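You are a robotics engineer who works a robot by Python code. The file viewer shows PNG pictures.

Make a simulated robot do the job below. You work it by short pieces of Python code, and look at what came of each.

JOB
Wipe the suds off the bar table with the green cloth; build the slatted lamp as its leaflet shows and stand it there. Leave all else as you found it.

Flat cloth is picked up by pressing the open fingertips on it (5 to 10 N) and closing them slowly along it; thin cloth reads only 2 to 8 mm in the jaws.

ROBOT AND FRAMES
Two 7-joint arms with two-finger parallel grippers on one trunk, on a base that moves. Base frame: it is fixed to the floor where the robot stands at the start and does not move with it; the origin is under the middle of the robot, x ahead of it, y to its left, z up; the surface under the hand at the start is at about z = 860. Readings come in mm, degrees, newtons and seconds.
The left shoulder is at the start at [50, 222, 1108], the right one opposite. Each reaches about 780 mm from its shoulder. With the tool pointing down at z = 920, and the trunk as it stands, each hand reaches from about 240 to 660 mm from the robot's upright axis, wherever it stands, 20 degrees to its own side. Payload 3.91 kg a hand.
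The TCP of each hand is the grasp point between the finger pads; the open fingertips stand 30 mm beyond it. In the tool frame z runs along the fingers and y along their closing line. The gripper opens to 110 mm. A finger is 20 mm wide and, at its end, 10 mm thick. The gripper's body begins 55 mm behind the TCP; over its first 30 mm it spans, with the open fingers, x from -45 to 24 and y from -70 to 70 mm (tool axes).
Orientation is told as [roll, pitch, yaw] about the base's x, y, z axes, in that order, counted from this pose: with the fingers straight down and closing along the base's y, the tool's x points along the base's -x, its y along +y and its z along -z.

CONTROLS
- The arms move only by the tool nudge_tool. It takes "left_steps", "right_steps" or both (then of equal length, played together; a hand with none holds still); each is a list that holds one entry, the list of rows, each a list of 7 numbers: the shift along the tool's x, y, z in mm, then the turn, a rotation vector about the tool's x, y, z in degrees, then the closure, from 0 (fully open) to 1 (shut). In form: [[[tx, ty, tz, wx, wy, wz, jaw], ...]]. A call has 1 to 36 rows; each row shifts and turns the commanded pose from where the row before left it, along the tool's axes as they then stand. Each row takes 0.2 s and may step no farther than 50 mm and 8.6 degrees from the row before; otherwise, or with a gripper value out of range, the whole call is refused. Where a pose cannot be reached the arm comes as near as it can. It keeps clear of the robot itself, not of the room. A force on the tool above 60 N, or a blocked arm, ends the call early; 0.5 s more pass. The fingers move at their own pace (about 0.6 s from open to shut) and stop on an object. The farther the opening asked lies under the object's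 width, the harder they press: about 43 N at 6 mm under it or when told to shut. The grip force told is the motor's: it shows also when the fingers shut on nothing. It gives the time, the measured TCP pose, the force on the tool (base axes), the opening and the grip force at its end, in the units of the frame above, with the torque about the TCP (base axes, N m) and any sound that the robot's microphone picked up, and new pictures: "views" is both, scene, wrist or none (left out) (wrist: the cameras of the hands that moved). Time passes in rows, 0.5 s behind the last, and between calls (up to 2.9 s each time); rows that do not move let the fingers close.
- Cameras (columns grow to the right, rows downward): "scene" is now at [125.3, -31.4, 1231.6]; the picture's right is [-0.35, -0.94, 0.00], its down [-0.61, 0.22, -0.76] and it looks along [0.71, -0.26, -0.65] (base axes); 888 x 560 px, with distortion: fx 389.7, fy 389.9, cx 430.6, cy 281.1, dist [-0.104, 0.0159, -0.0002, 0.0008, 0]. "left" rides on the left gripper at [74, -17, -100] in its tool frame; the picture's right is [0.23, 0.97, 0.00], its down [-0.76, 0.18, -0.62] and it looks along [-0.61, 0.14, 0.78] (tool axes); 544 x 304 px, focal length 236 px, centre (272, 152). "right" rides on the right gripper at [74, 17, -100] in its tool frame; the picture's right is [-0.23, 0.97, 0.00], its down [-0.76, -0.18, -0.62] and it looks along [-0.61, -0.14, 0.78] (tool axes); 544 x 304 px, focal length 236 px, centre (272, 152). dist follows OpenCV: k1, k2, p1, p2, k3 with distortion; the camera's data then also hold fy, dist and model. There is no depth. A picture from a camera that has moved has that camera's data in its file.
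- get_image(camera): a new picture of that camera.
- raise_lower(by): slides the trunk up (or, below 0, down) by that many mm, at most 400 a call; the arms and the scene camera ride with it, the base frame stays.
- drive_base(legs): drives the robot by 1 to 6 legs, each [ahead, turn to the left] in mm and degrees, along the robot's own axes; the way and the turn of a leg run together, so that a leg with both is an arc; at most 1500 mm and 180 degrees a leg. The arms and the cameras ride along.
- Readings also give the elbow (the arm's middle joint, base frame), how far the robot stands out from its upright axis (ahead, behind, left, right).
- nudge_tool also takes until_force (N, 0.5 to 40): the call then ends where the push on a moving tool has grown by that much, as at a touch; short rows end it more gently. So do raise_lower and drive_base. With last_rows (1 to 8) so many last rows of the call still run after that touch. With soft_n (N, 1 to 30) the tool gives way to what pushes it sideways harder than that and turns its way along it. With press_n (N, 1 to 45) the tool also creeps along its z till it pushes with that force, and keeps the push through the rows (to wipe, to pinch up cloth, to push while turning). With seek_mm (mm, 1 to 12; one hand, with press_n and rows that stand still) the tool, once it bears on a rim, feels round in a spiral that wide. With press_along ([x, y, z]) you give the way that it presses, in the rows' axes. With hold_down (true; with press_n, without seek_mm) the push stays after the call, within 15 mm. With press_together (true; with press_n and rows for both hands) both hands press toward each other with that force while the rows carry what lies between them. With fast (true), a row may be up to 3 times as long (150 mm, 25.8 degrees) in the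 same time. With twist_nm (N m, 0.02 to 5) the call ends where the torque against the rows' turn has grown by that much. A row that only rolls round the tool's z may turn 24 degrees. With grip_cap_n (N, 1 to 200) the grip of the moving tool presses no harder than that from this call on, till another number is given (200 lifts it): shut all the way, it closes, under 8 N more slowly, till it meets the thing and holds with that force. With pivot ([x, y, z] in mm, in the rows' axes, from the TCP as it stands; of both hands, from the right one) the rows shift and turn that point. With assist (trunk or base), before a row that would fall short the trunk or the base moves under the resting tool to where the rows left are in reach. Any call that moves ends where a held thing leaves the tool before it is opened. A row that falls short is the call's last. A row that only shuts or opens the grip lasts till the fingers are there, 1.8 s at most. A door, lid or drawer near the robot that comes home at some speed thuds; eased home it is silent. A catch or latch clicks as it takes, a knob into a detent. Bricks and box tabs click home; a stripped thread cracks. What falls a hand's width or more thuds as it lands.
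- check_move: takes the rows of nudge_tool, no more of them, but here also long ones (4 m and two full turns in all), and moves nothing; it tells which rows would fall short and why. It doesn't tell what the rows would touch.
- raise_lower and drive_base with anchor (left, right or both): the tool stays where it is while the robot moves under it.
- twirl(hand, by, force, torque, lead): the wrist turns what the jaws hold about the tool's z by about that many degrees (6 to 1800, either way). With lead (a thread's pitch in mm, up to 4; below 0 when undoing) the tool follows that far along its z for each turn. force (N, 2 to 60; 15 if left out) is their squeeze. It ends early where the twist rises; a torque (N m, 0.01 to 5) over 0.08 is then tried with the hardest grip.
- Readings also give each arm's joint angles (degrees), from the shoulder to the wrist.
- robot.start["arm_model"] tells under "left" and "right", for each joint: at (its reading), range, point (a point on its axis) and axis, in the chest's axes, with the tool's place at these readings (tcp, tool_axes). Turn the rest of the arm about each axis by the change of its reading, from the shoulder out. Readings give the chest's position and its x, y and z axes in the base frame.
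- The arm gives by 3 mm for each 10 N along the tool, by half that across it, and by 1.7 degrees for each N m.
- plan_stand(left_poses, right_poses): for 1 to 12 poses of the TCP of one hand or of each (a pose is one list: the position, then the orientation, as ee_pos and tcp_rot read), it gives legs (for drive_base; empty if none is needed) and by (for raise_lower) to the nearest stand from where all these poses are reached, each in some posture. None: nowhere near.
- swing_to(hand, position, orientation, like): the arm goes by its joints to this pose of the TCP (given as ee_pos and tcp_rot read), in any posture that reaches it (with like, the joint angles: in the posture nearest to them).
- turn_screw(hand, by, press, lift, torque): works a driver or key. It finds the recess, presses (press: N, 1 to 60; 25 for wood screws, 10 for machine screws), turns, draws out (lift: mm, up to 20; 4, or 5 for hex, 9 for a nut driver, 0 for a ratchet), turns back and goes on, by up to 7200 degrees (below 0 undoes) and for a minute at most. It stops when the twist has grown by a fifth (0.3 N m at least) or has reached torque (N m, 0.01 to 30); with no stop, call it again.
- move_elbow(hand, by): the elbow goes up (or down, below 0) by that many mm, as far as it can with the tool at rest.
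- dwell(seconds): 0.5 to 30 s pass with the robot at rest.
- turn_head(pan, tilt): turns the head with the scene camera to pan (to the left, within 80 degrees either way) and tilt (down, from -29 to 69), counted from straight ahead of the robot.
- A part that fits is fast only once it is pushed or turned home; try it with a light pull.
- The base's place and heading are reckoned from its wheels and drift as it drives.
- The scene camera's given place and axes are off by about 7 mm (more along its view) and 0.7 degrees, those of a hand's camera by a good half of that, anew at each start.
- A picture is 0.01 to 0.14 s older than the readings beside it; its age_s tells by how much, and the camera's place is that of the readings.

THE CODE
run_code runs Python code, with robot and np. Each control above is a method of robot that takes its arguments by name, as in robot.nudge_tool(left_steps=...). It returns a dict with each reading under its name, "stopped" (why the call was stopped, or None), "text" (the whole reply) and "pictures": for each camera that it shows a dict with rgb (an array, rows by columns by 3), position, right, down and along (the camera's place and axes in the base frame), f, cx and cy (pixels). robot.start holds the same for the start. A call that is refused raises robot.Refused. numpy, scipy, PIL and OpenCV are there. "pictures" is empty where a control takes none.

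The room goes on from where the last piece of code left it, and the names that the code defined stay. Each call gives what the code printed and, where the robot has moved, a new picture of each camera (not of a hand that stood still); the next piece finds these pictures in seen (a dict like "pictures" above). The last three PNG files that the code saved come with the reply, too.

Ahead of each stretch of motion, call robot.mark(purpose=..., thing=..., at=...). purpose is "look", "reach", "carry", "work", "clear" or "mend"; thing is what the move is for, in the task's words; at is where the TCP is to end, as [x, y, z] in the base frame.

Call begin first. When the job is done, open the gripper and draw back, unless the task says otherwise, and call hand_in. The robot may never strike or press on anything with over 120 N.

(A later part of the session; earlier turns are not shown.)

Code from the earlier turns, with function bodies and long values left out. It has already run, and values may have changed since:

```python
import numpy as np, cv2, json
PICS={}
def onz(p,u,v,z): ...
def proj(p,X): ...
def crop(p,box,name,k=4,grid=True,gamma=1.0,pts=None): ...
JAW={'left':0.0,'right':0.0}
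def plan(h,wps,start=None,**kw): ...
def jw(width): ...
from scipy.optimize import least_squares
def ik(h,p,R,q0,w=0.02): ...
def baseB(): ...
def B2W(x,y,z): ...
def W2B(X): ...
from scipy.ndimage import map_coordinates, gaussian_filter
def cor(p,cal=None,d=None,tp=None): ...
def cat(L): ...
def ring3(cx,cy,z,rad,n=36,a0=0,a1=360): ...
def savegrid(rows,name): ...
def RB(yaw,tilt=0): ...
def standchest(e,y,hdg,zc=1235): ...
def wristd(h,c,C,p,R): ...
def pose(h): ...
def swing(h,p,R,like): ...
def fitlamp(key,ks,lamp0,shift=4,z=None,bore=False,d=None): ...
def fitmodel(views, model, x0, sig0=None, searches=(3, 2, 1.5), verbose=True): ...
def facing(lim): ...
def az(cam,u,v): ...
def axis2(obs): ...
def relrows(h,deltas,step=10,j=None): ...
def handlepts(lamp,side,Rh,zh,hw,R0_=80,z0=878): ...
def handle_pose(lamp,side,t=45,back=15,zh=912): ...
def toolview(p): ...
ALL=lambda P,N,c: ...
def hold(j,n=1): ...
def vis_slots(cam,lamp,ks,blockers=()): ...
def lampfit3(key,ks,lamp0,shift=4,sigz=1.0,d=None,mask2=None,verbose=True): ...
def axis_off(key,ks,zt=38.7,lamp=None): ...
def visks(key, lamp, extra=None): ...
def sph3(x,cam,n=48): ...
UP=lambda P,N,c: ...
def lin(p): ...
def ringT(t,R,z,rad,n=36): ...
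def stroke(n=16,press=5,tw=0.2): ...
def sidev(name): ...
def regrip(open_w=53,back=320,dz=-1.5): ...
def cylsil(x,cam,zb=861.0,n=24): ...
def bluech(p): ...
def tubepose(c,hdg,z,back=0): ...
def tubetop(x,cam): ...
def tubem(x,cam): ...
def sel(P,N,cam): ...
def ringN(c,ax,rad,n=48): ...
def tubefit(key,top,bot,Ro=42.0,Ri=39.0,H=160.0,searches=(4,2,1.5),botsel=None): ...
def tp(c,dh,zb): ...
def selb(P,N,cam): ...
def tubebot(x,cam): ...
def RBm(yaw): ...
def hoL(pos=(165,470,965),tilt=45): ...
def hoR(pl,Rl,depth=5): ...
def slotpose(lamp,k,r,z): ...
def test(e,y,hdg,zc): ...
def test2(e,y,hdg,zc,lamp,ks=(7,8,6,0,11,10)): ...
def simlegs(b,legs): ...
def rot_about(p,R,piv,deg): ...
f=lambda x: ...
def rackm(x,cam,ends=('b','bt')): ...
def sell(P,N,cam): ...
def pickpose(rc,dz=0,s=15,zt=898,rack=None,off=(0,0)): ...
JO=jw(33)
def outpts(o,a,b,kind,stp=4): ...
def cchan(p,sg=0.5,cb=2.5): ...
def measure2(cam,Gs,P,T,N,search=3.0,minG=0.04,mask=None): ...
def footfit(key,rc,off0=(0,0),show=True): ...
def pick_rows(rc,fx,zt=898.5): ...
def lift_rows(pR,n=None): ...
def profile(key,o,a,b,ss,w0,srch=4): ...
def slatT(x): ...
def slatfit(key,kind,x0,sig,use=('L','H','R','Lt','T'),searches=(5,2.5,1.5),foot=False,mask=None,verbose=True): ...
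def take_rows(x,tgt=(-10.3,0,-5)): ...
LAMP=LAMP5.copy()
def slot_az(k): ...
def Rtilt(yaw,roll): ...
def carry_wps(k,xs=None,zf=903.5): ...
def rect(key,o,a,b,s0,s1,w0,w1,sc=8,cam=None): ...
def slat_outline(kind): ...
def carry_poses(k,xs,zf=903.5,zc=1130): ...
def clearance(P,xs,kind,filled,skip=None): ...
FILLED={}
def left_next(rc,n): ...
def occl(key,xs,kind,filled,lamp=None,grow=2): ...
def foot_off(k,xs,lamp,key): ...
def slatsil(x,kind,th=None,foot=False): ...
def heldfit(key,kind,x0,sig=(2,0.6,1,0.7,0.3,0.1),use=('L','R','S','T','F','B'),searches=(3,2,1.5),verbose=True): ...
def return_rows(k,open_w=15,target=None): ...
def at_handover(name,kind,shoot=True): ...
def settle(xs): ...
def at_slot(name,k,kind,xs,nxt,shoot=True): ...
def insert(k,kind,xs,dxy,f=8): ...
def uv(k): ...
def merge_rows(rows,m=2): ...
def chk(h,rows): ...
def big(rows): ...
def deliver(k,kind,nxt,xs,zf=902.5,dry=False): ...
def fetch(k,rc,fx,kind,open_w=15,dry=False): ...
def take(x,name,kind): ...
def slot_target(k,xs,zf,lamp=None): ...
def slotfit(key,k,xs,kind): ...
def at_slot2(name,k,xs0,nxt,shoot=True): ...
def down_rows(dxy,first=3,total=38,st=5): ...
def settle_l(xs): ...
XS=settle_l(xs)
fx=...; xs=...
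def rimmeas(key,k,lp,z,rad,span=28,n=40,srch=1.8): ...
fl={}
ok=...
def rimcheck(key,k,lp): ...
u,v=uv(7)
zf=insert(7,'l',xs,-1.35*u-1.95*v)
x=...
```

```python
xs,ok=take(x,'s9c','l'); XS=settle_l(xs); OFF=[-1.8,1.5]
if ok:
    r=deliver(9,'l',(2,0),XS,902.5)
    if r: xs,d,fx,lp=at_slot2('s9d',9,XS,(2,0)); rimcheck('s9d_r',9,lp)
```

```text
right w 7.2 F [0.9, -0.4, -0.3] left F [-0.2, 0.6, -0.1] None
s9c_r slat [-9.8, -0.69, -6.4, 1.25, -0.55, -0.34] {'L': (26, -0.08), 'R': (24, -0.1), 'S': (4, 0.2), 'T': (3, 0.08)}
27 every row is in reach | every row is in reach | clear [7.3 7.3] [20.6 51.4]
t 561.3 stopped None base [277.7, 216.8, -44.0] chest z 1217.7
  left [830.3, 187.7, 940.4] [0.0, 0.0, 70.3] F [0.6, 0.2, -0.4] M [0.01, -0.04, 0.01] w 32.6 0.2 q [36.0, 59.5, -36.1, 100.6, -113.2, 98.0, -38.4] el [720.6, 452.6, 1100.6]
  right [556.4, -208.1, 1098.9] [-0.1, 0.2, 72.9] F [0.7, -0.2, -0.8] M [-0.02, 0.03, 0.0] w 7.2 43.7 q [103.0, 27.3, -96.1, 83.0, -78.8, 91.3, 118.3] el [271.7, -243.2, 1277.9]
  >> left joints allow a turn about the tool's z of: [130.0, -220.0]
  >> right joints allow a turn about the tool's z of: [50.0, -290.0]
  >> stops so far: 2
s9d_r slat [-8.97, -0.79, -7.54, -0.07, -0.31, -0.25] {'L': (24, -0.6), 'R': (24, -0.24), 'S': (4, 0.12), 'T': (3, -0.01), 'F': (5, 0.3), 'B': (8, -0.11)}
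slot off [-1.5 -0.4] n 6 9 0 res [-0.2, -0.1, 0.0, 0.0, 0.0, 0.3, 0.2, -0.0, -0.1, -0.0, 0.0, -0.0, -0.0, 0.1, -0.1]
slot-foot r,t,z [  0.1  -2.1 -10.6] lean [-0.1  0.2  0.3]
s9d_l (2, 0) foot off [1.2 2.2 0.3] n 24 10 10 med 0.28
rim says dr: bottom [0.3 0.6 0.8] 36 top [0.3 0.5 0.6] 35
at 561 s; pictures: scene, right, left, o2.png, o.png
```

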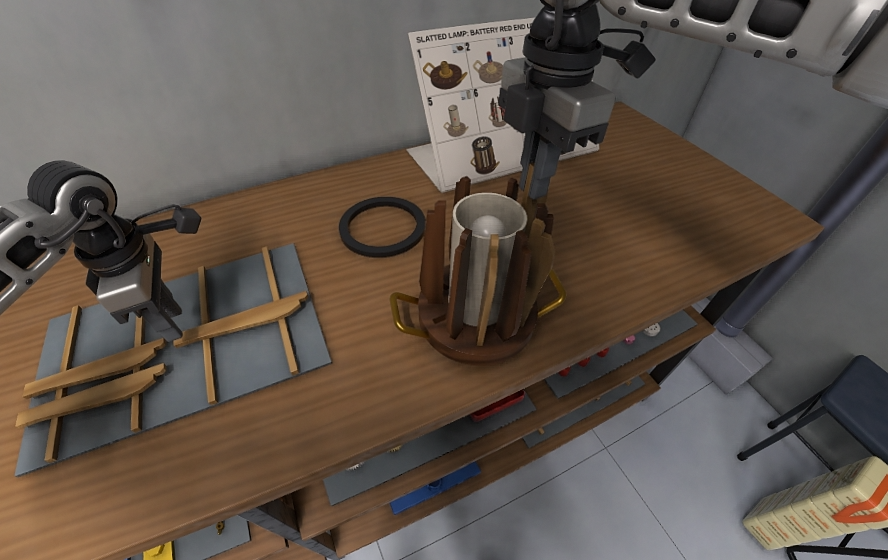

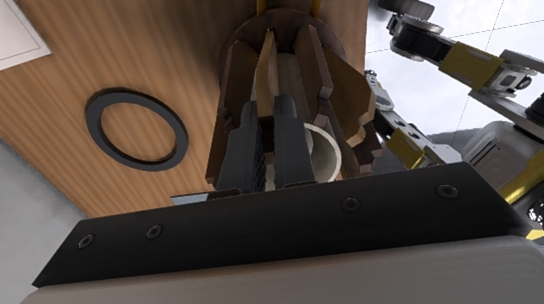

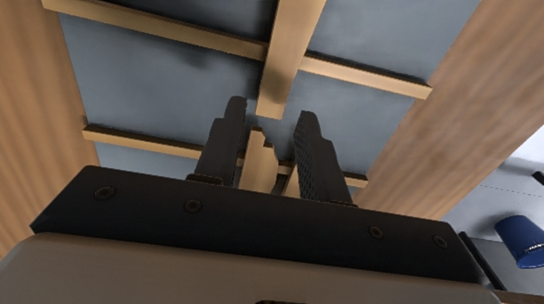

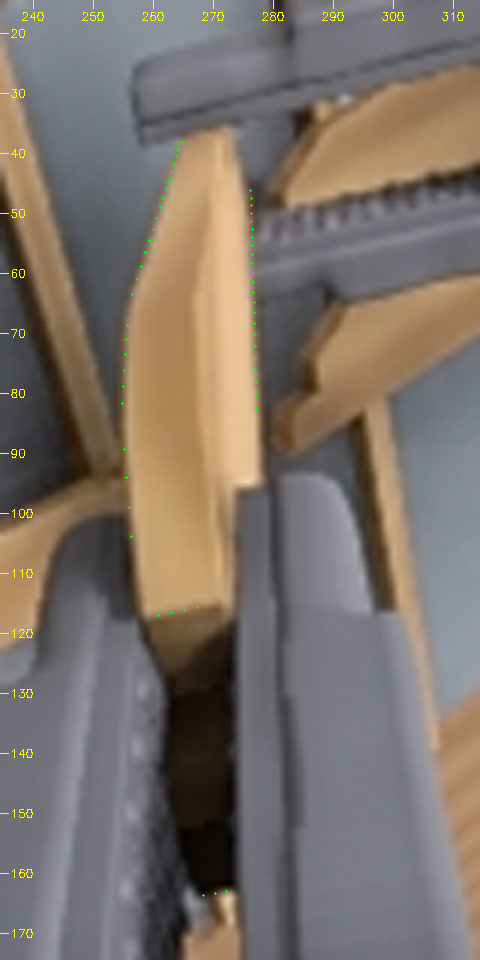

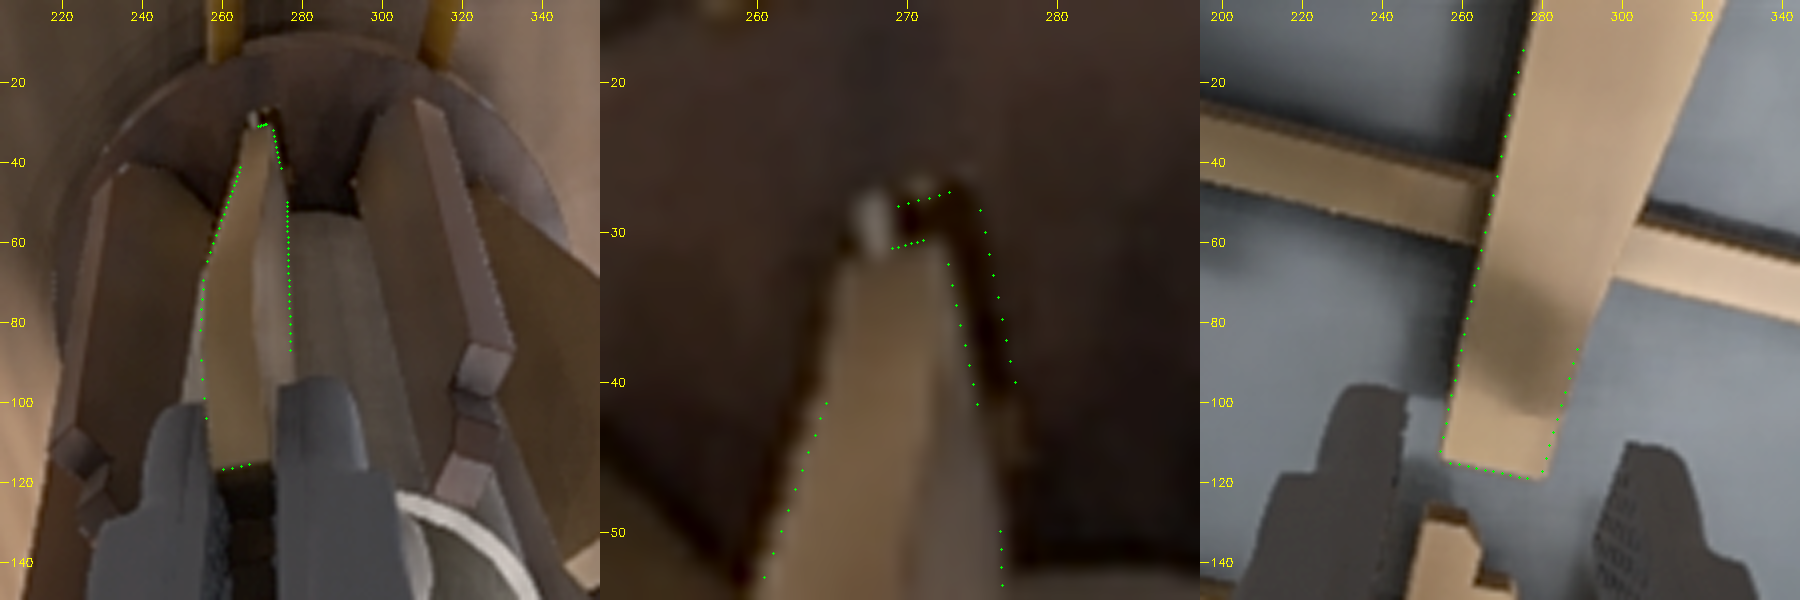

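```python
u,v=uv(9); zf=insert(9,'l',xs,0.8*u-1.9*v)
if zf<874:
    FILLED[9]='l'; r=fetch(9,(2,0),fx,'l',open_w=13)
    if r: x=at_handover('s10b','l')
```

```text
sank 33.9 foot z 872.0 F [-0.8, 0.5, 1.4] M [-0.02, 0.06, -0.02] stopped in row 10 (right hand): the forc []
24 23 every row is in reach | every row is in reach
t 569.4 stopped None base [277.7, 216.8, -44.0] chest z 1217.4
  left [737.1, 193.5, 965.1] [0.1, 45.2, 71.3] F [-0.2, 0.3, -0.4] M [0.0, -0.02, 0.01] w 19.7 42.7 q [-2.4, 99.3, -29.3, 118.6, -42.1, 30.8, -78.4] el [684.2, 544.9, 1253.1]
  right [678.7, 21.5, 1122.0] [45.3, -0.3, -19.4] F [-0.3, -0.7, -0.5] M [0.03, -0.01, -0.04] w 29.8 0.1 q [77.8, 4.0, -63.6, 74.0, -76.0, 79.8, -138.1] el [369.3, -180.7, 1162.4]
  >> left joints allow a turn about the tool's z of: [100.0, -340.0]
  >> right joints allow a turn about the tool's z of: [360.0, -30.0]
  >> stops so far: 2
expected [-9.4  0.3 55.1]
s10b_r slat [-9.7, -0.11, 55.1, 0.87, 0.07, -3.44] {'L': (26, -0.0), 'R': (24, 0.05), 'R2': (14, -0.07), 'S': (4, -0.02)}
at 569 s; pictures: scene, right, left, o.png
```

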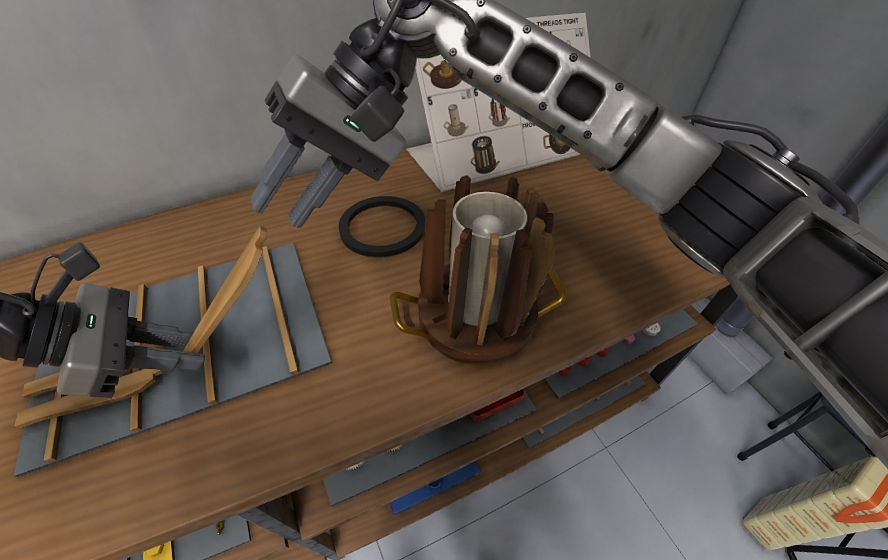

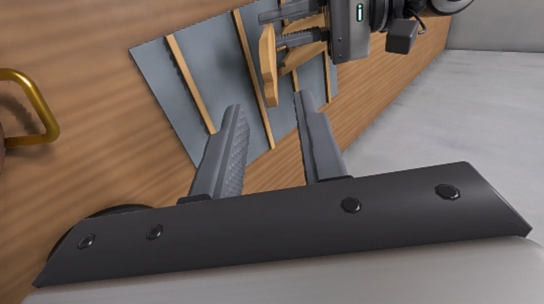

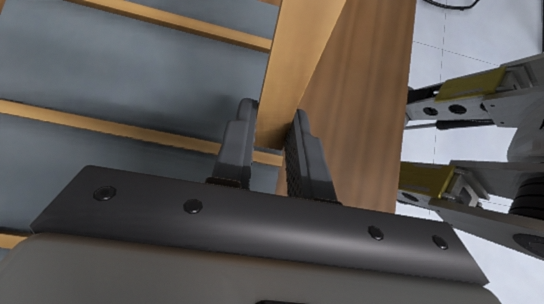

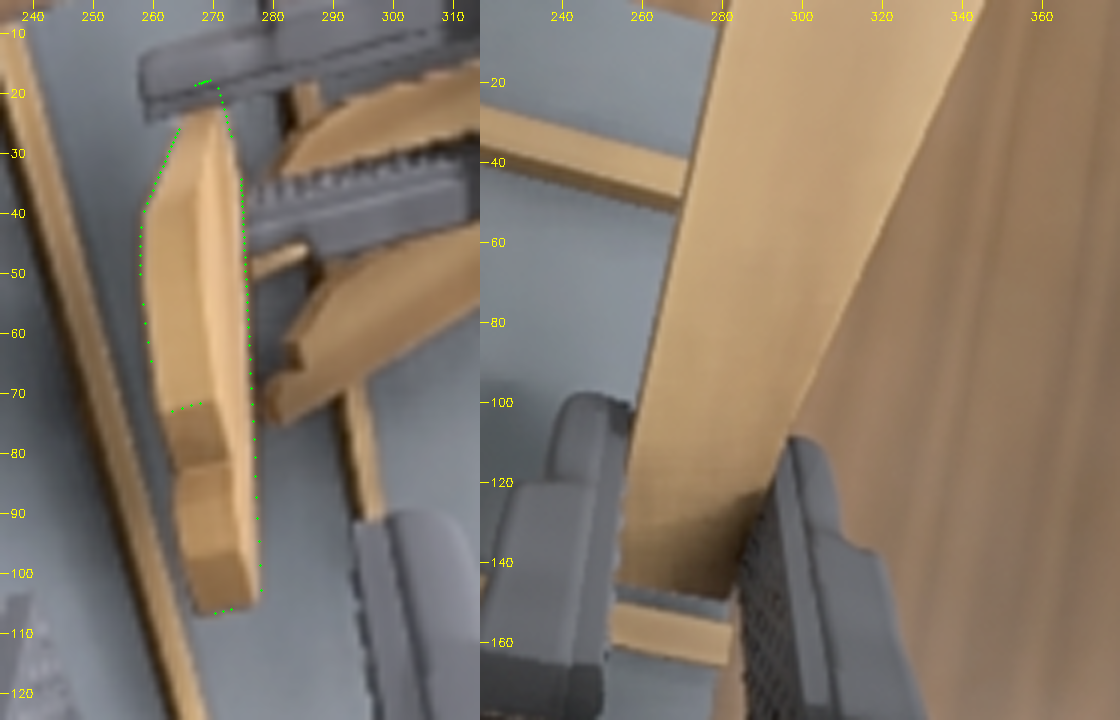

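```python
xs,ok=take(x,'s10c','l'); XS=settle_l(xs); OFF=[-2.0,1.5]
L=left_next((2,1),20); c=chk('left',L+[[0,0,42,0,0,0,JO]]); print(c)
if ok and c.startswith('every'):
    r=deliver(11,'l',(2,1),XS,902.5)
    if r: xs,d,fx,lp=at_slot2('s10d',11,XS,(2,1)); rimcheck('s10d_r',11,lp)
```

```text
right w 7.0 F [0.3, 0.3, -0.3] left F [-0.5, -0.8, 0.5] None
s10c_r slat [-11.0, -0.54, -5.31, 1.62, -0.37, -0.36] {'L': (26, -0.11), 'R': (24, -0.26), 'S': (4, 0.17), 'T': (3, 0.18)}
every row is in reach
22 every row is in reach | every row is in reach | clear [9.6 7.3] [18.6 46.5]
t 576.5 stopped None base [277.7, 216.8, -44.0] chest z 1218.4
  left [902.3, 389.5, 940.2] [-0.3, 0.1, 70.1] F [0.1, 0.4, -0.2] M [0.05, -0.03, 0.02] w 32.8 0.0 q [-27.4, 116.1, -19.1, 89.8, -56.8, 45.8, -77.7] el [712.6, 491.3, 1322.9]
  right [613.5, -194.6, 1098.6] [0.1, 0.0, 132.7] F [-0.9, -0.4, -1.7] M [-0.02, 0.01, 0.0] w 7.0 43.4 q [95.3, 15.5, -84.9, 67.7, -87.7, 98.0, 56.0] el [328.1, -218.1, 1249.4]
  >> left joints allow a turn about the tool's z of: [100.0, -300.0]
  >> right joints allow a turn about the tool's z of: [110.0, -220.0]
  >> stops so far: 2
s10d_r slat [-9.98, -0.36, -6.9, 0.34, 0.0, -0.25] {'L': (24, -0.57), 'R': (19, -0.39), 'S': (4, 0.07), 'T': (2, -0.19), 'F': (6, 0.17), 'B': (8, 0.18)}
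slot off [-1.  -0.6] n 6 9 0 res [0.1, 0.0, -0.0, -0.0, -0.0, -0.0, 0.4, 0.1, -0.6, -0.3, -0.1, 0.1, 0.3, 0.2, -0.1]
slot-foot r,t,z [-0.  -1.7 -9.7] lean [-0.4  0.1  0.1]
s10d_l (2, 1) foot off [-0.5  2.6  0.8] n 24 10 10 med 0.38
rim says dr: bottom [-0.7 -0.3  0.1] 40 top [-0.7 -0.4 -0.1] 37
at 576 s; pictures: scene, right, left, o2.png, o.png
```

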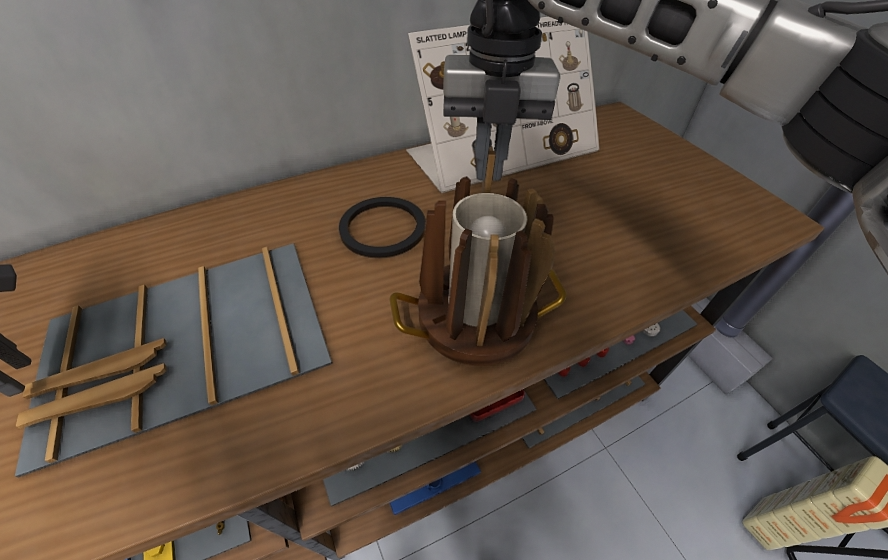

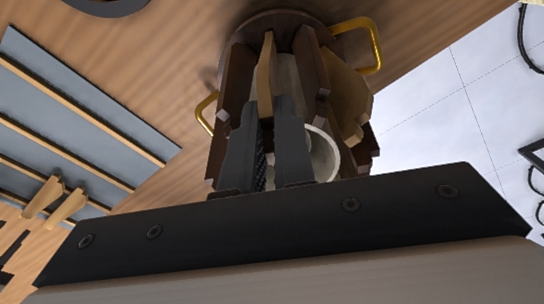

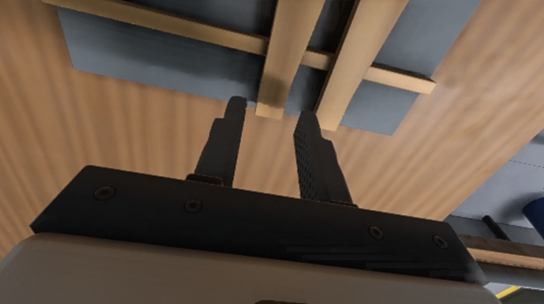

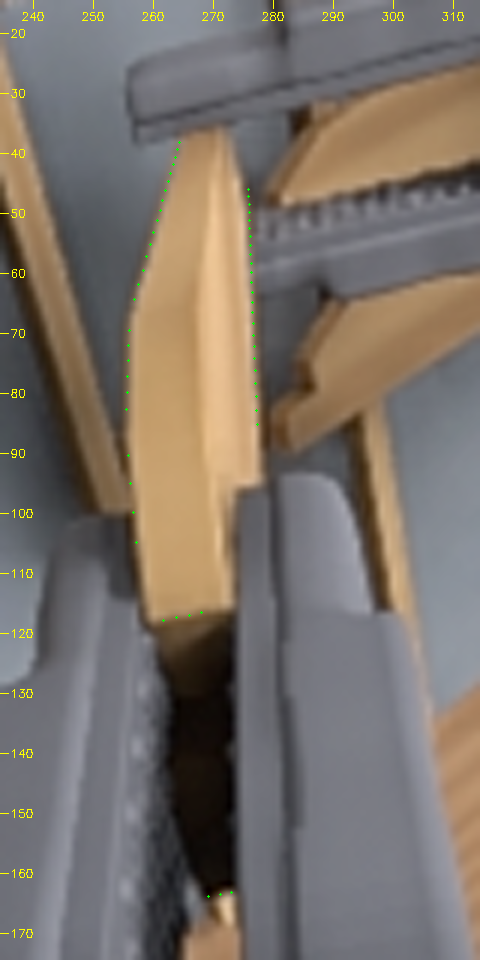

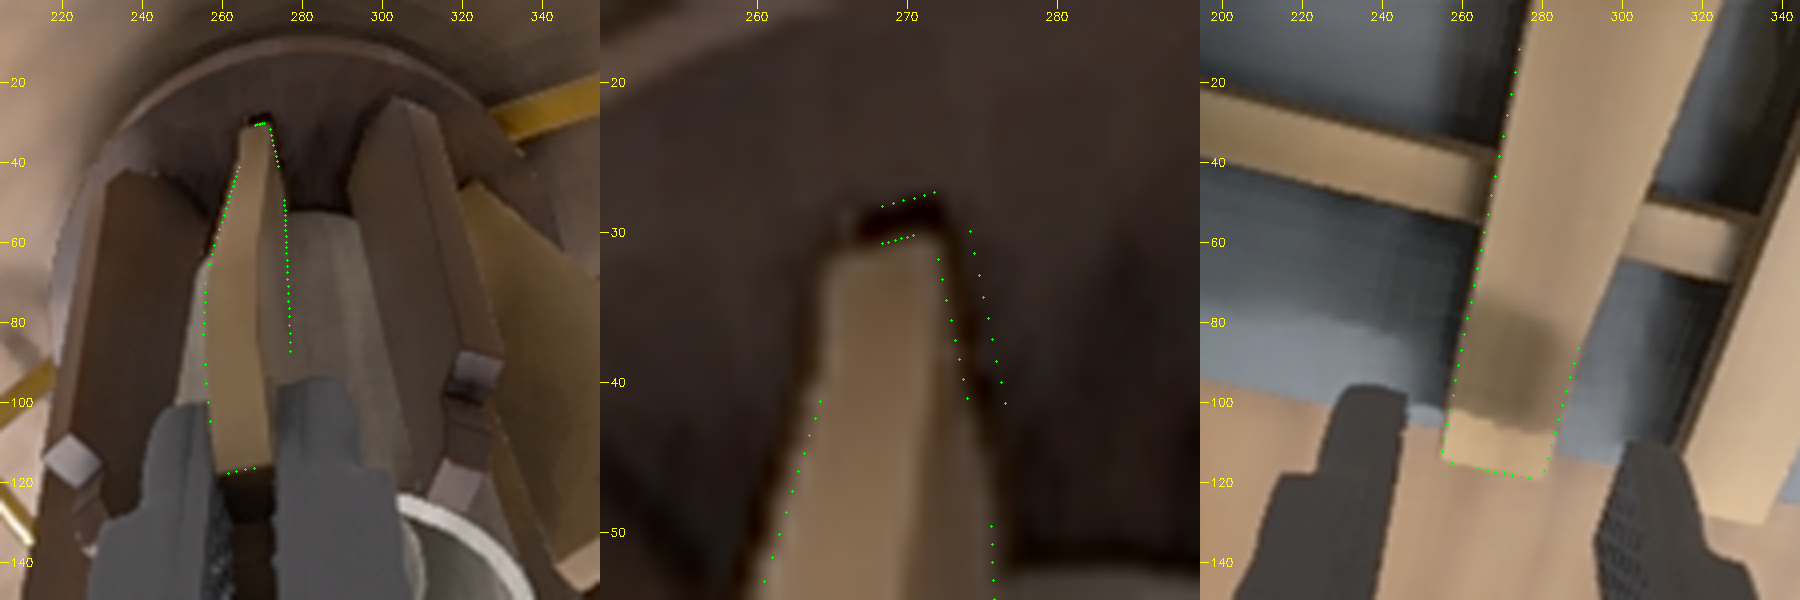

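```python
def rimfit(key,k,lp0,span=48):
    p=PICS[key]; cam=cor(p); Gs=cchan(p,cb=1.5); u,v=uv(k); a0=lp0[3]+30*k; x=np.zeros(2)
    def mod(x):
        c=lp0[:3]+x[0]*u+x[1]*v; return cat([ring3(c[0],c[1],861.3,84.7,40,a0-38,a0+20),ring3(c[0],c[1],895.4,85.6,60,a0-span,a0+span)])
    for s in (1.8,1.3,1.1):
        m,n,ok,b=measure2(cam,Gs,*mod(x),s,0.035)
        so=least_squares(lambda y:((proj(cam,mod(y)[0][ok])-m[ok])*n[ok]).sum(1),x,loss='soft_l1',f_scale=0.2); x=so.x
    lp=lp0.copy(); lp[:3]+=x[0]*u+x[1]*v; print(key,'rim shift',x.round(2),'n',ok.sum(),'med',np.median(np.abs(so.fun)).round(2)); return lp
fl={}
for key,k in (('s1d_r',4),('s2d_r',6),('s3d_r',8),('s4d_r',10),('s5d_r',0),('s6d_r',2)):
    l2=lampfit3(key,range(12),LAMP,shift=2.5,mask2=occl(key,np.array([-10.5,-0.4,-3.5,0.1,-0.1,-0.25]),'d',fl),verbose=False); fl[k]='d'; rimfit(key,k,l2)
l3=rimfit('s10d_r',11,lp); print(foot_off(11,xs,l3,'s10d_r')[3:])
l3=rimfit('s10d_r',11,LAMP); print(foot_off(11,xs,l3,'s10d_r')[3:])
```

```text
s1d_r rim shift [ 0.  -0.3] n 92 med 0.29
s2d_r rim shift [-0.1 -0.2] n 78 med 0.31
s3d_r rim shift [-0.2  0.7] n 89 med 0.27
s4d_r rim shift [-0.1  0.5] n 79 med 0.21
s5d_r rim shift [ 0.1 -0.3] n 97 med 0.11
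s6d_r rim shift [-0.   0.1] n 82 med 0.18
s10d_r rim shift [-0.3  1.6] n 97 med 0.16
(array([-0.3, -0.1, -9.7]), array([-0.4,  0.1,  0.1]))
s10d_r rim shift [-1.3  1. ] n 97 med 0.17
(array([-0.3, -0.1, -9.7]), array([-0.4,  0.1,  0.1]))
at 576 s; pictures: none, as the robot has not moved
```

```python
u,v=uv(11); zf=insert(11,'l',xs,0.15*u-0.45*v)
if zf<874:
    FILLED[11]='l'; r=fetch(11,(2,1),fx,'l',open_w=13)
    if r: x=at_handover('s11b','l')
```

```text
sank 32.8 foot z 872.3 F [0.5, -0.8, 1.2] M [0.02, 0.0, -0.01] stopped in row 10 (right hand): the forc []
20 20 every row is in reach | every row is in reach
t 583.6 stopped None base [277.7, 216.8, -44.0] chest z 1220.6
  left [738.5, 192.5, 965.8] [0.3, 44.7, 71.3] F [0.2, 0.8, 0.3] M [0.03, 0.03, -0.01] w 19.5 42.9 q [-4.7, 98.8, -27.0, 118.2, -43.4, 31.0, -77.4] el [691.8, 546.4, 1254.5]
  right [678.2, 20.1, 1123.3] [45.1, 0.0, -19.3] F [0.2, -0.3, -0.1] M [-0.01, 0.03, 0.0] w 29.1 0.0 q [76.7, 3.7, -62.3, 73.9, -77.2, 81.0, -137.9] el [370.1, -174.9, 1158.6]
  >> left joints allow a turn about the tool's z of: [100.0, -340.0]
  >> right joints allow a turn about the tool's z of: [360.0, -30.0]
  >> stops so far: 2
expected [-11.1  -1.5  56.1]
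s11b_r slat [-10.46, -1.21, 56.05, 0.61, -0.5, -3.42] {'L': (26, -0.01), 'R': (24, -0.03), 'R2': (14, -0.07), 'S': (4, -0.01)}
at 584 s; pictures: scene, right, left, o.png
```

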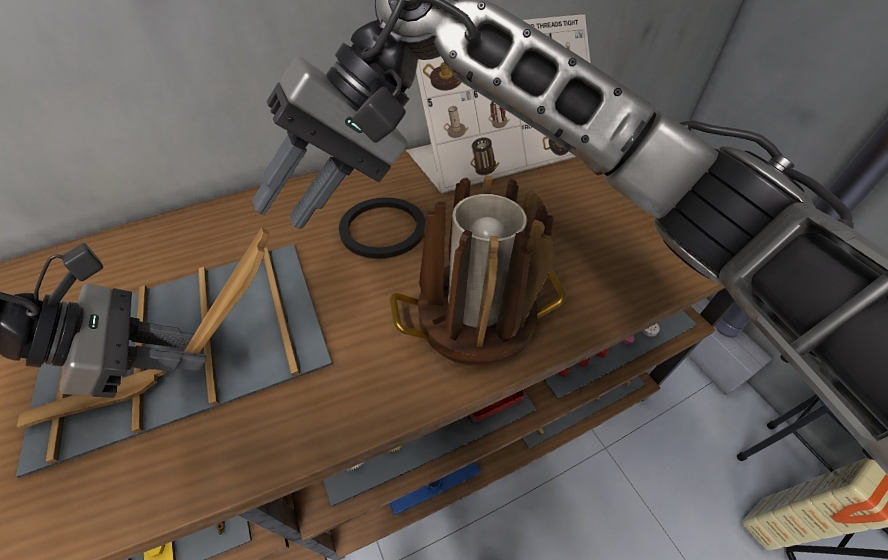

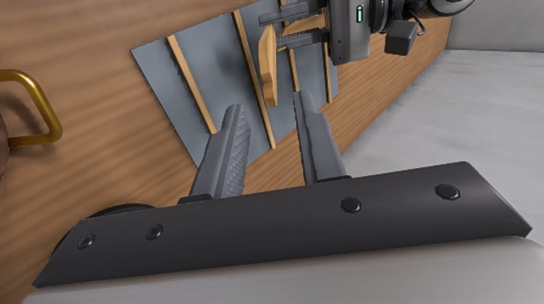

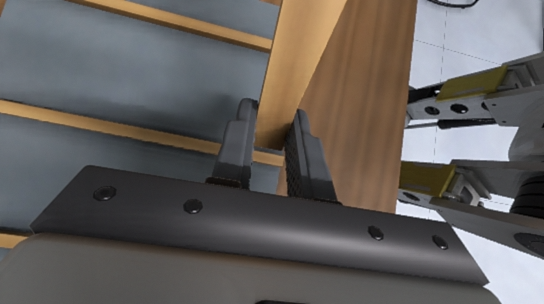

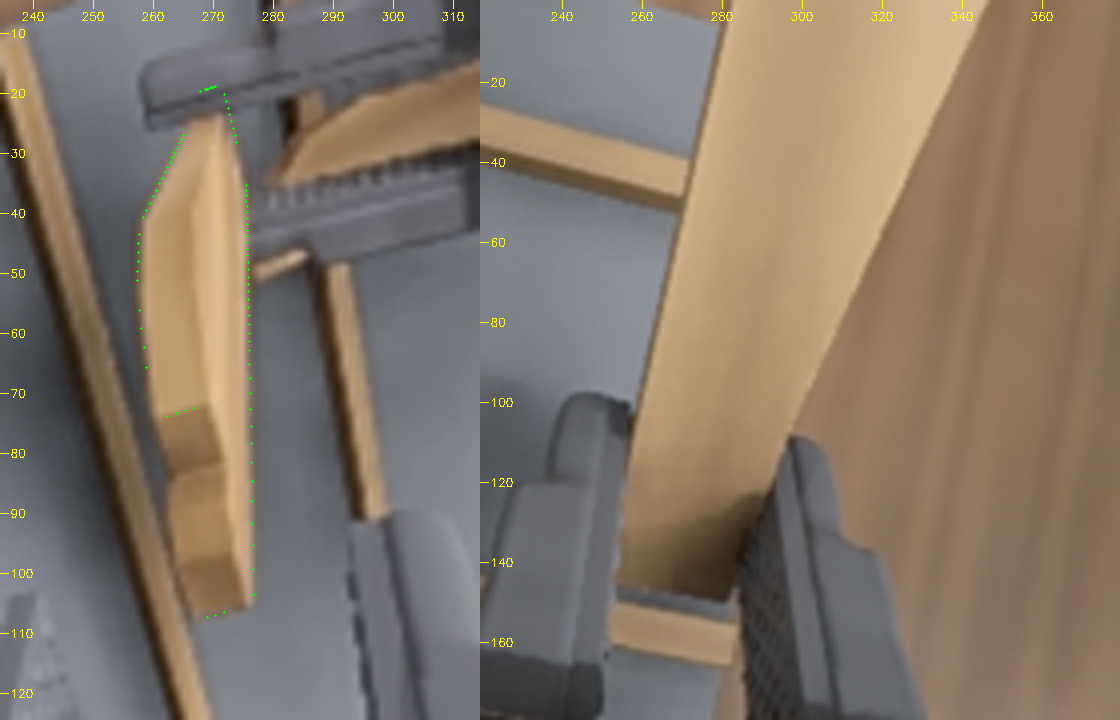

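```python
xs,ok=take(x,'s11c','l'); XS=settle_l(xs); OFF=[-2.2,1.8]
L=left_next((1,1),20); c=chk('left',L+[[0,0,42,0,0,0,JO]]); print(c)
if ok and c.startswith('every'):
    r=deliver(1,'l',(1,1),XS,902.5)
    if r: xs,d,fx,lp=at_slot2('s11d',1,XS,(1,1)); l3=rimfit('s11d_r',1,lp); print(foot_off(1,xs,l3,'s11d_r')[3:])
```

```text
right w 7.1 F [-0.4, -0.5, 0.4] left F [0.1, -1.1, -1.0] None
s11c_r slat [-10.62, -0.76, -4.44, 1.37, -0.97, -0.34] {'L': (26, -0.1), 'R': (24, -0.13), 'S': (4, 0.29), 'T': (3, 0.16)}
every row is in reach
25 every row is in reach | every row is in reach | clear [7.  7.3] [23.2 44.3]
t 591.4 stopped None base [277.7, 216.8, -44.0] chest z 1219.8
  left [858.6, 405.9, 936.8] [-0.2, 0.4, 70.1] F [0.1, 1.1, 0.7] M [-0.01, 0.03, 0.0] w 32.7 0.0 q [-21.7, 123.0, -33.1, 100.6, -50.6, 35.2, -80.3] el [700.3, 479.4, 1355.0]
  right [628.9, -137.0, 1097.1] [-0.4, -0.1, -167.2] F [0.5, -0.3, -0.6] M [-0.03, 0.03, 0.02] w 7.1 42.8 q [92.7, 9.8, -80.4, 70.4, -90.5, 100.3, 4.0] el [352.4, -202.8, 1234.0]
  >> left joints allow a turn about the tool's z of: [100.0, -310.0]
  >> right joints allow a turn about the tool's z of: [170.0, -170.0]
  >> stops so far: 2
s11d_r slat [-10.61, -2.55, -4.39, 0.15, -0.77, -0.25] {'L': (23, 0.04), 'R': (20, 1.0), 'S': (4, -0.04), 'T': (2, -0.08), 'F': (6, 0.09), 'B': (8, -0.19)}
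slot off [-0.9  0.5] n 6 12 0 res [0.1, 0.1, 0.0, -0.0, -0.0, -0.1, 0.7, 0.4, 0.2, 0.2, 0.1, 0.1, 0.0, -0.1, -0.2, -0.9, -1.0, -0.2]
slot-foot r,t,z [ 1.7 -2.7 -6.8] lean [-0.1  0.3  0.2]
s11d_l (1, 1) foot off [-0.5  1.5  0.4] n 24 10 10 med 0.34
s11d_r rim shift [0.  0.3] n 94 med 0.21
(array([ 1.7, -2.4, -6.8]), array([-0.1,  0.3,  0.2]))
at 591 s; pictures: scene, right, left, o2.png, o.png
```

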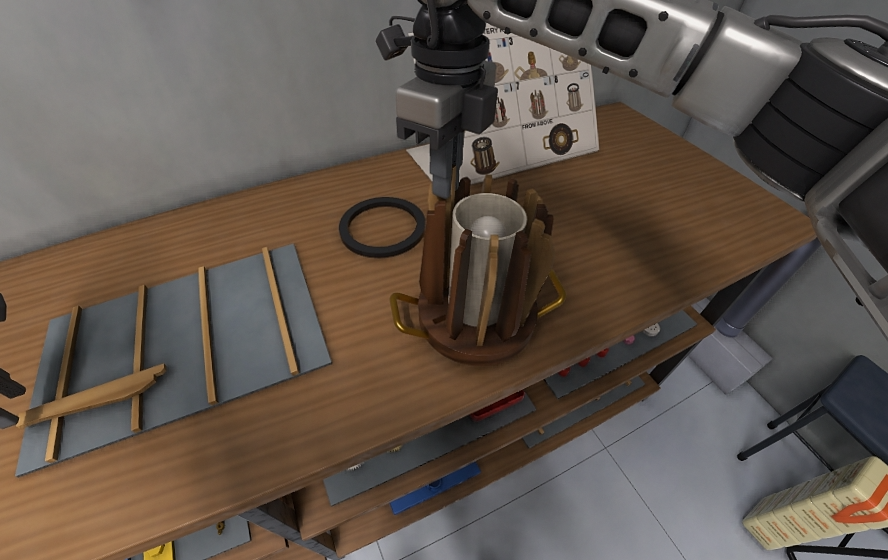

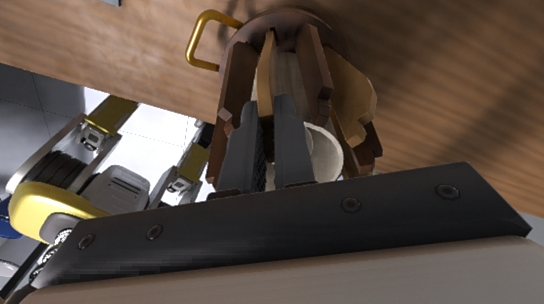

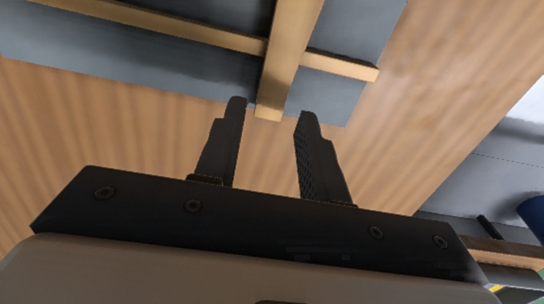

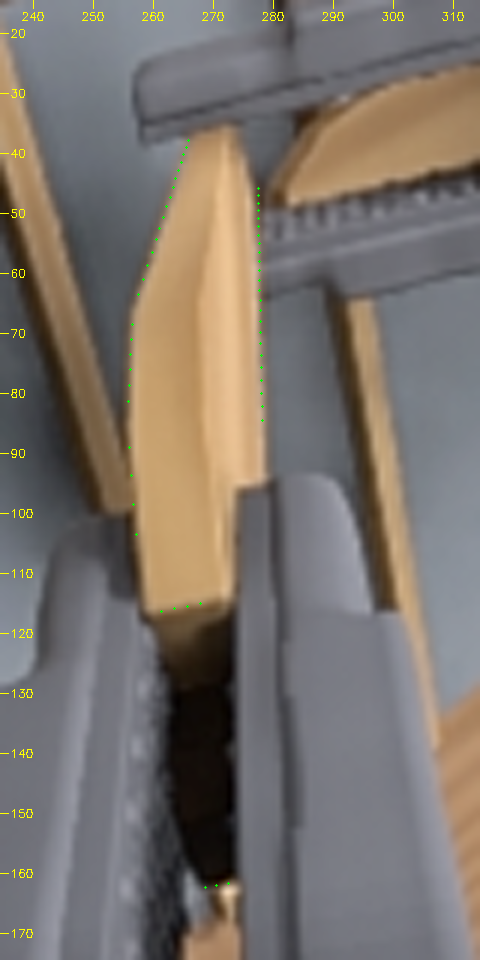

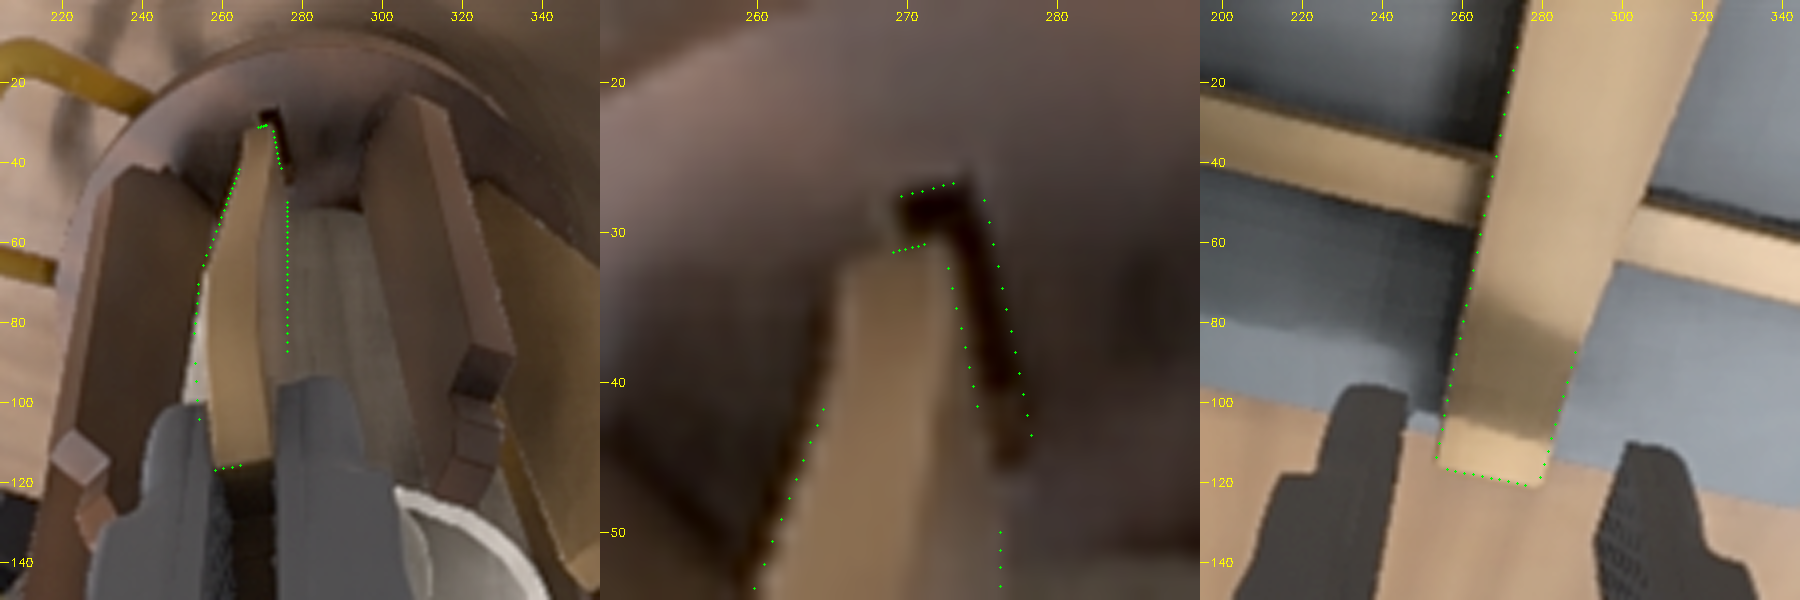

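```python
u,v=uv(1); zf=insert(1,'l',xs,1.7*u-2.4*v)
if zf<874:
    FILLED[1]='l'; r=fetch(1,(1,1),fx,'l',open_w=13)
    if r: x=at_handover('s12b','l')
```

```text
sank 31.4 foot z 870.7 F [0.6, 0.0, 1.0] M [0.04, 0.02, 0.0] stopped in row 9 (right hand): the force []
16 17 every row is in reach | every row is in reach
t 597.8 stopped None base [277.7, 216.8, -44.0] chest z 1218.9
  left [737.6, 193.7, 967.5] [0.0, 44.9, 70.8] F [0.6, -0.6, -1.1] M [0.0, -0.02, -0.01] w 19.7 42.8 q [-8.4, 100.9, -24.2, 118.1, -38.7, 30.2, -81.2] el [692.1, 541.0, 1265.6]
  right [678.1, 22.1, 1122.4] [45.3, -0.4, -19.3] F [0.3, 0.7, -0.6] M [-0.04, -0.04, -0.02] w 30.1 0.0 q [76.2, 3.4, -61.4, 74.2, -78.2, 81.3, -137.6] el [370.8, -173.5, 1156.2]
  >> left joints allow a turn about the tool's z of: [100.0, -340.0]
  >> right joints allow a turn about the tool's z of: [360.0, -30.0]
  >> stops so far: 2
expected [-10.    0.2  54.6]
s12b_r slat [-11.23, -1.55, 54.56, 0.63, -0.07, -3.08] {'L': (26, -0.01), 'R': (24, -0.0), 'R2': (14, -0.08), 'S': (4, -0.0)}
at 598 s; pictures: scene, right, left, o.png
```

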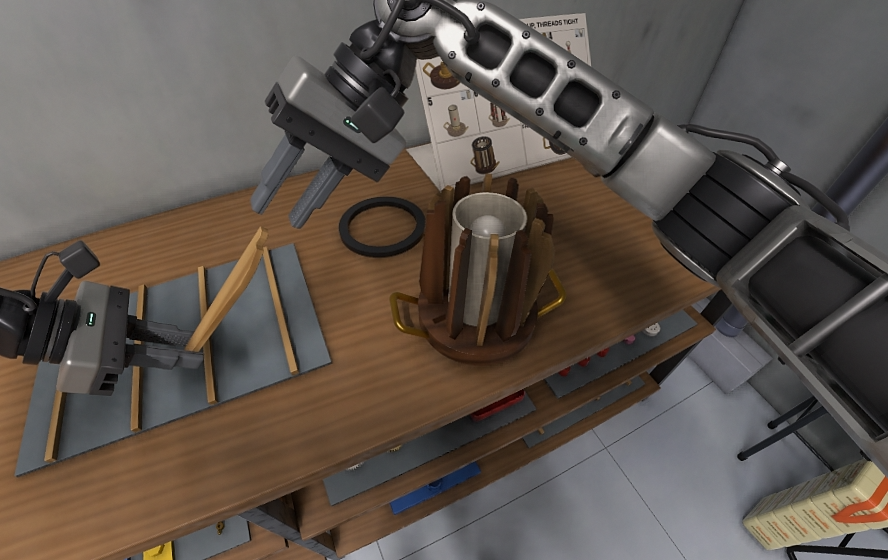

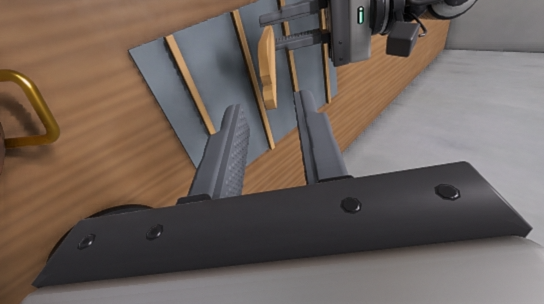

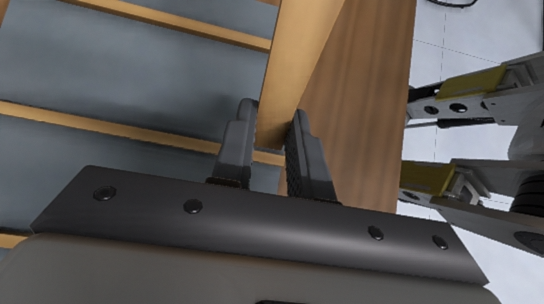

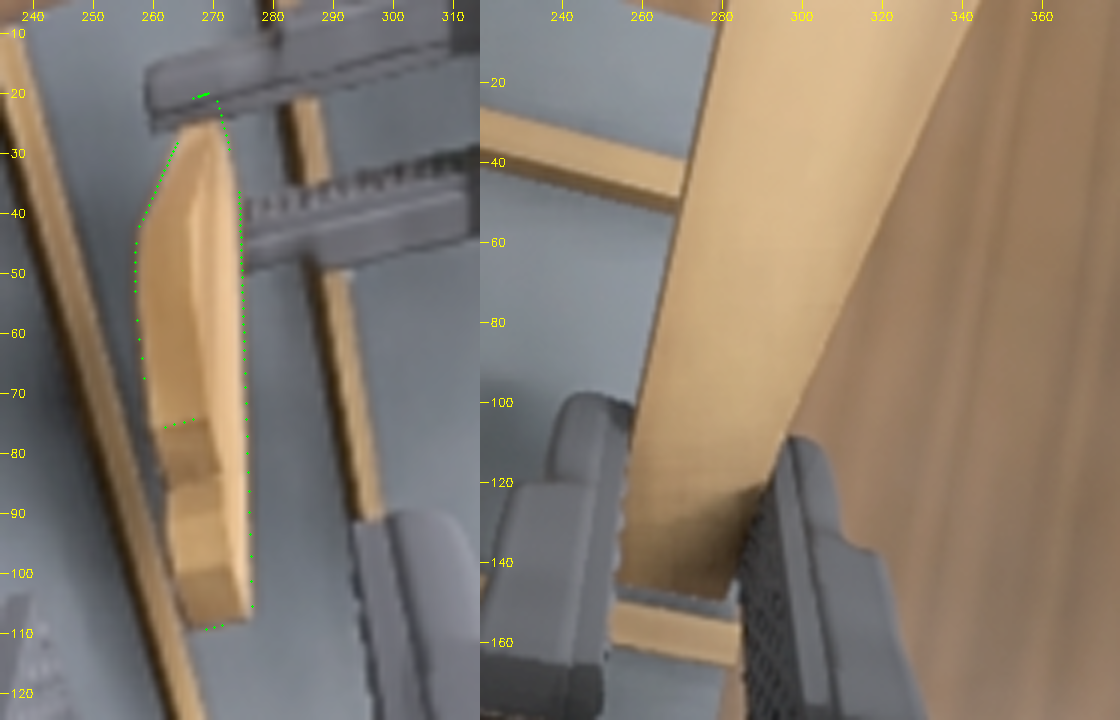

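```python
xs,ok=take(x,'s12c','l'); XS=settle_l(xs); OFF=[-2.2,1.8]
def ringsil(x,cam,zb=861.0):
    cx,cy,Ro,Ri,h=x; d=np.array([cx,cy,0])-cam['position']*[1,1,0]; a0=np.degrees(np.arctan2(d[1],d[0])); neg=lambda t:(t[0],t[1],-t[2])
    return cat([ring3(cx,cy,zb+h,Ro,24,a0-80,a0+80),ring3(cx,cy,zb,Ro,24,a0+110,a0+250),neg(ring3(cx,cy,zb,Ri,16,a0-60,a0+60)),neg(ring3(cx,cy,zb+h,Ri,16,a0+120,a0+240))])
c0=B2W(377,139,0); redch=lambda p:gaussian_filter(p['rgb'][...,0].astype(np.float32)/100,0.5)
for key in ('e2_s','s1d_s','s2d_s'):
    RG,M=fitmodel([(cor(PICS[key]),redch(PICS[key]),selb,1,0.05)],ringsil,[c0[0],c0[1],80,64,12],searches=(4,2,1.5)); print(W2B([*RG[:2],0]).round(1),RG[2:].round(1))
def ringpose(c,al,z,rad=72):
    return B2W(c[0]+rad*np.cos(np.radians(al)),c[1]+rad*np.sin(np.radians(al)),z),RB(al-90)
RC=W2B([*RG[:2],0]); LC=W2B(LAMP[:3]); b=baseB()
for h in (-33,-36):
    c,C=standchest(b[0],b[1],h,1219); ikc=lambda hh,p,R,q:ik(hh,C.T@(p-c),C.T@R,q); q=np.array([65,45,-70,60,-100,85,-70.])
    for nm,(p,R) in dict(ring=ringpose(RC,140,896),up=ringpose(RC-[120,0,0],110,1110),top=ringpose(LC,77,1090),hl=handle_pose(LAMP,1)).items():
        q,e=ikc('left',p,R,q); print(h,nm,q.round(0),round(e,1),round(wristd('left',c,C,p,R)))
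    p,R=handle_pose(LAMP,-1); q,e=ikc('right',p,R,np.array([60,40,-60,70,-100,70,-110.])); print(h,'hr',q.round(0),round(e,1),round(wristd('right',c,C,p,R)))
p0,R0=pose('left'); JAW['left']=JO
wl=[(p0-22*R0[:,2],R0,JO,14),(B2W(250,420,1000),RB(62),jw(40))]
L=plan('left',wl,blend=15); print(len(L),chk('left',L)); JAW['left']=1.0
```

```text
right w 7.3 F [0.3, -0.2, 0.0] left F [0.0, -0.4, 0.6] None
s12c_r slat [-11.11, -0.53, -4.2, 1.49, -0.8, -0.3] {'L': (26, -0.04), 'R': (24, -0.15), 'S': (4, 0.25), 'T': (3, 0.3)}
  n [80] med 0.06
[370.2 144.    0. ] [79.2 63.4 12. ]
  n [80] med 0.06
[370.2 144.1   0. ] [79.1 63.5 12.1]
  n [80] med 0.05
[370.2 144.2   0. ] [79.2 63.5 12.1]
-33 ring [  70.   21.  -76.   49. -108.   83.  -70.] 0.0 550
-33 up [ 87.  33. -70.  86. -94. 108. -76.] 0.0 457
-33 top [ 85.  24. -72.  94. -94. 106. -91.] 0.0 429
-33 hl [  46.   57.  -68.  110.  -95.   42. -121.] 0.0 371
-33 hr [  52.   24.  -45.   62.  -90.   90. -172.] 15.5 537
-36 ring [  69.   27.  -75.   55. -108.   83.  -67.] 0.0 538
-36 up [ 86.  38. -69.  89. -94. 109. -74.] 0.0 445
-36 top [ 84.  28. -71.  97. -93. 107. -89.] 0.0 417
-36 hl [  47.   62.  -70.  112.  -95.   38. -119.] 0.0 360
-36 hr [  54.   21.  -48.   59.  -90.   89. -172.] 19.6 549
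9 every row is in reach
at 600 s; pictures: scene, right, o2.png
```

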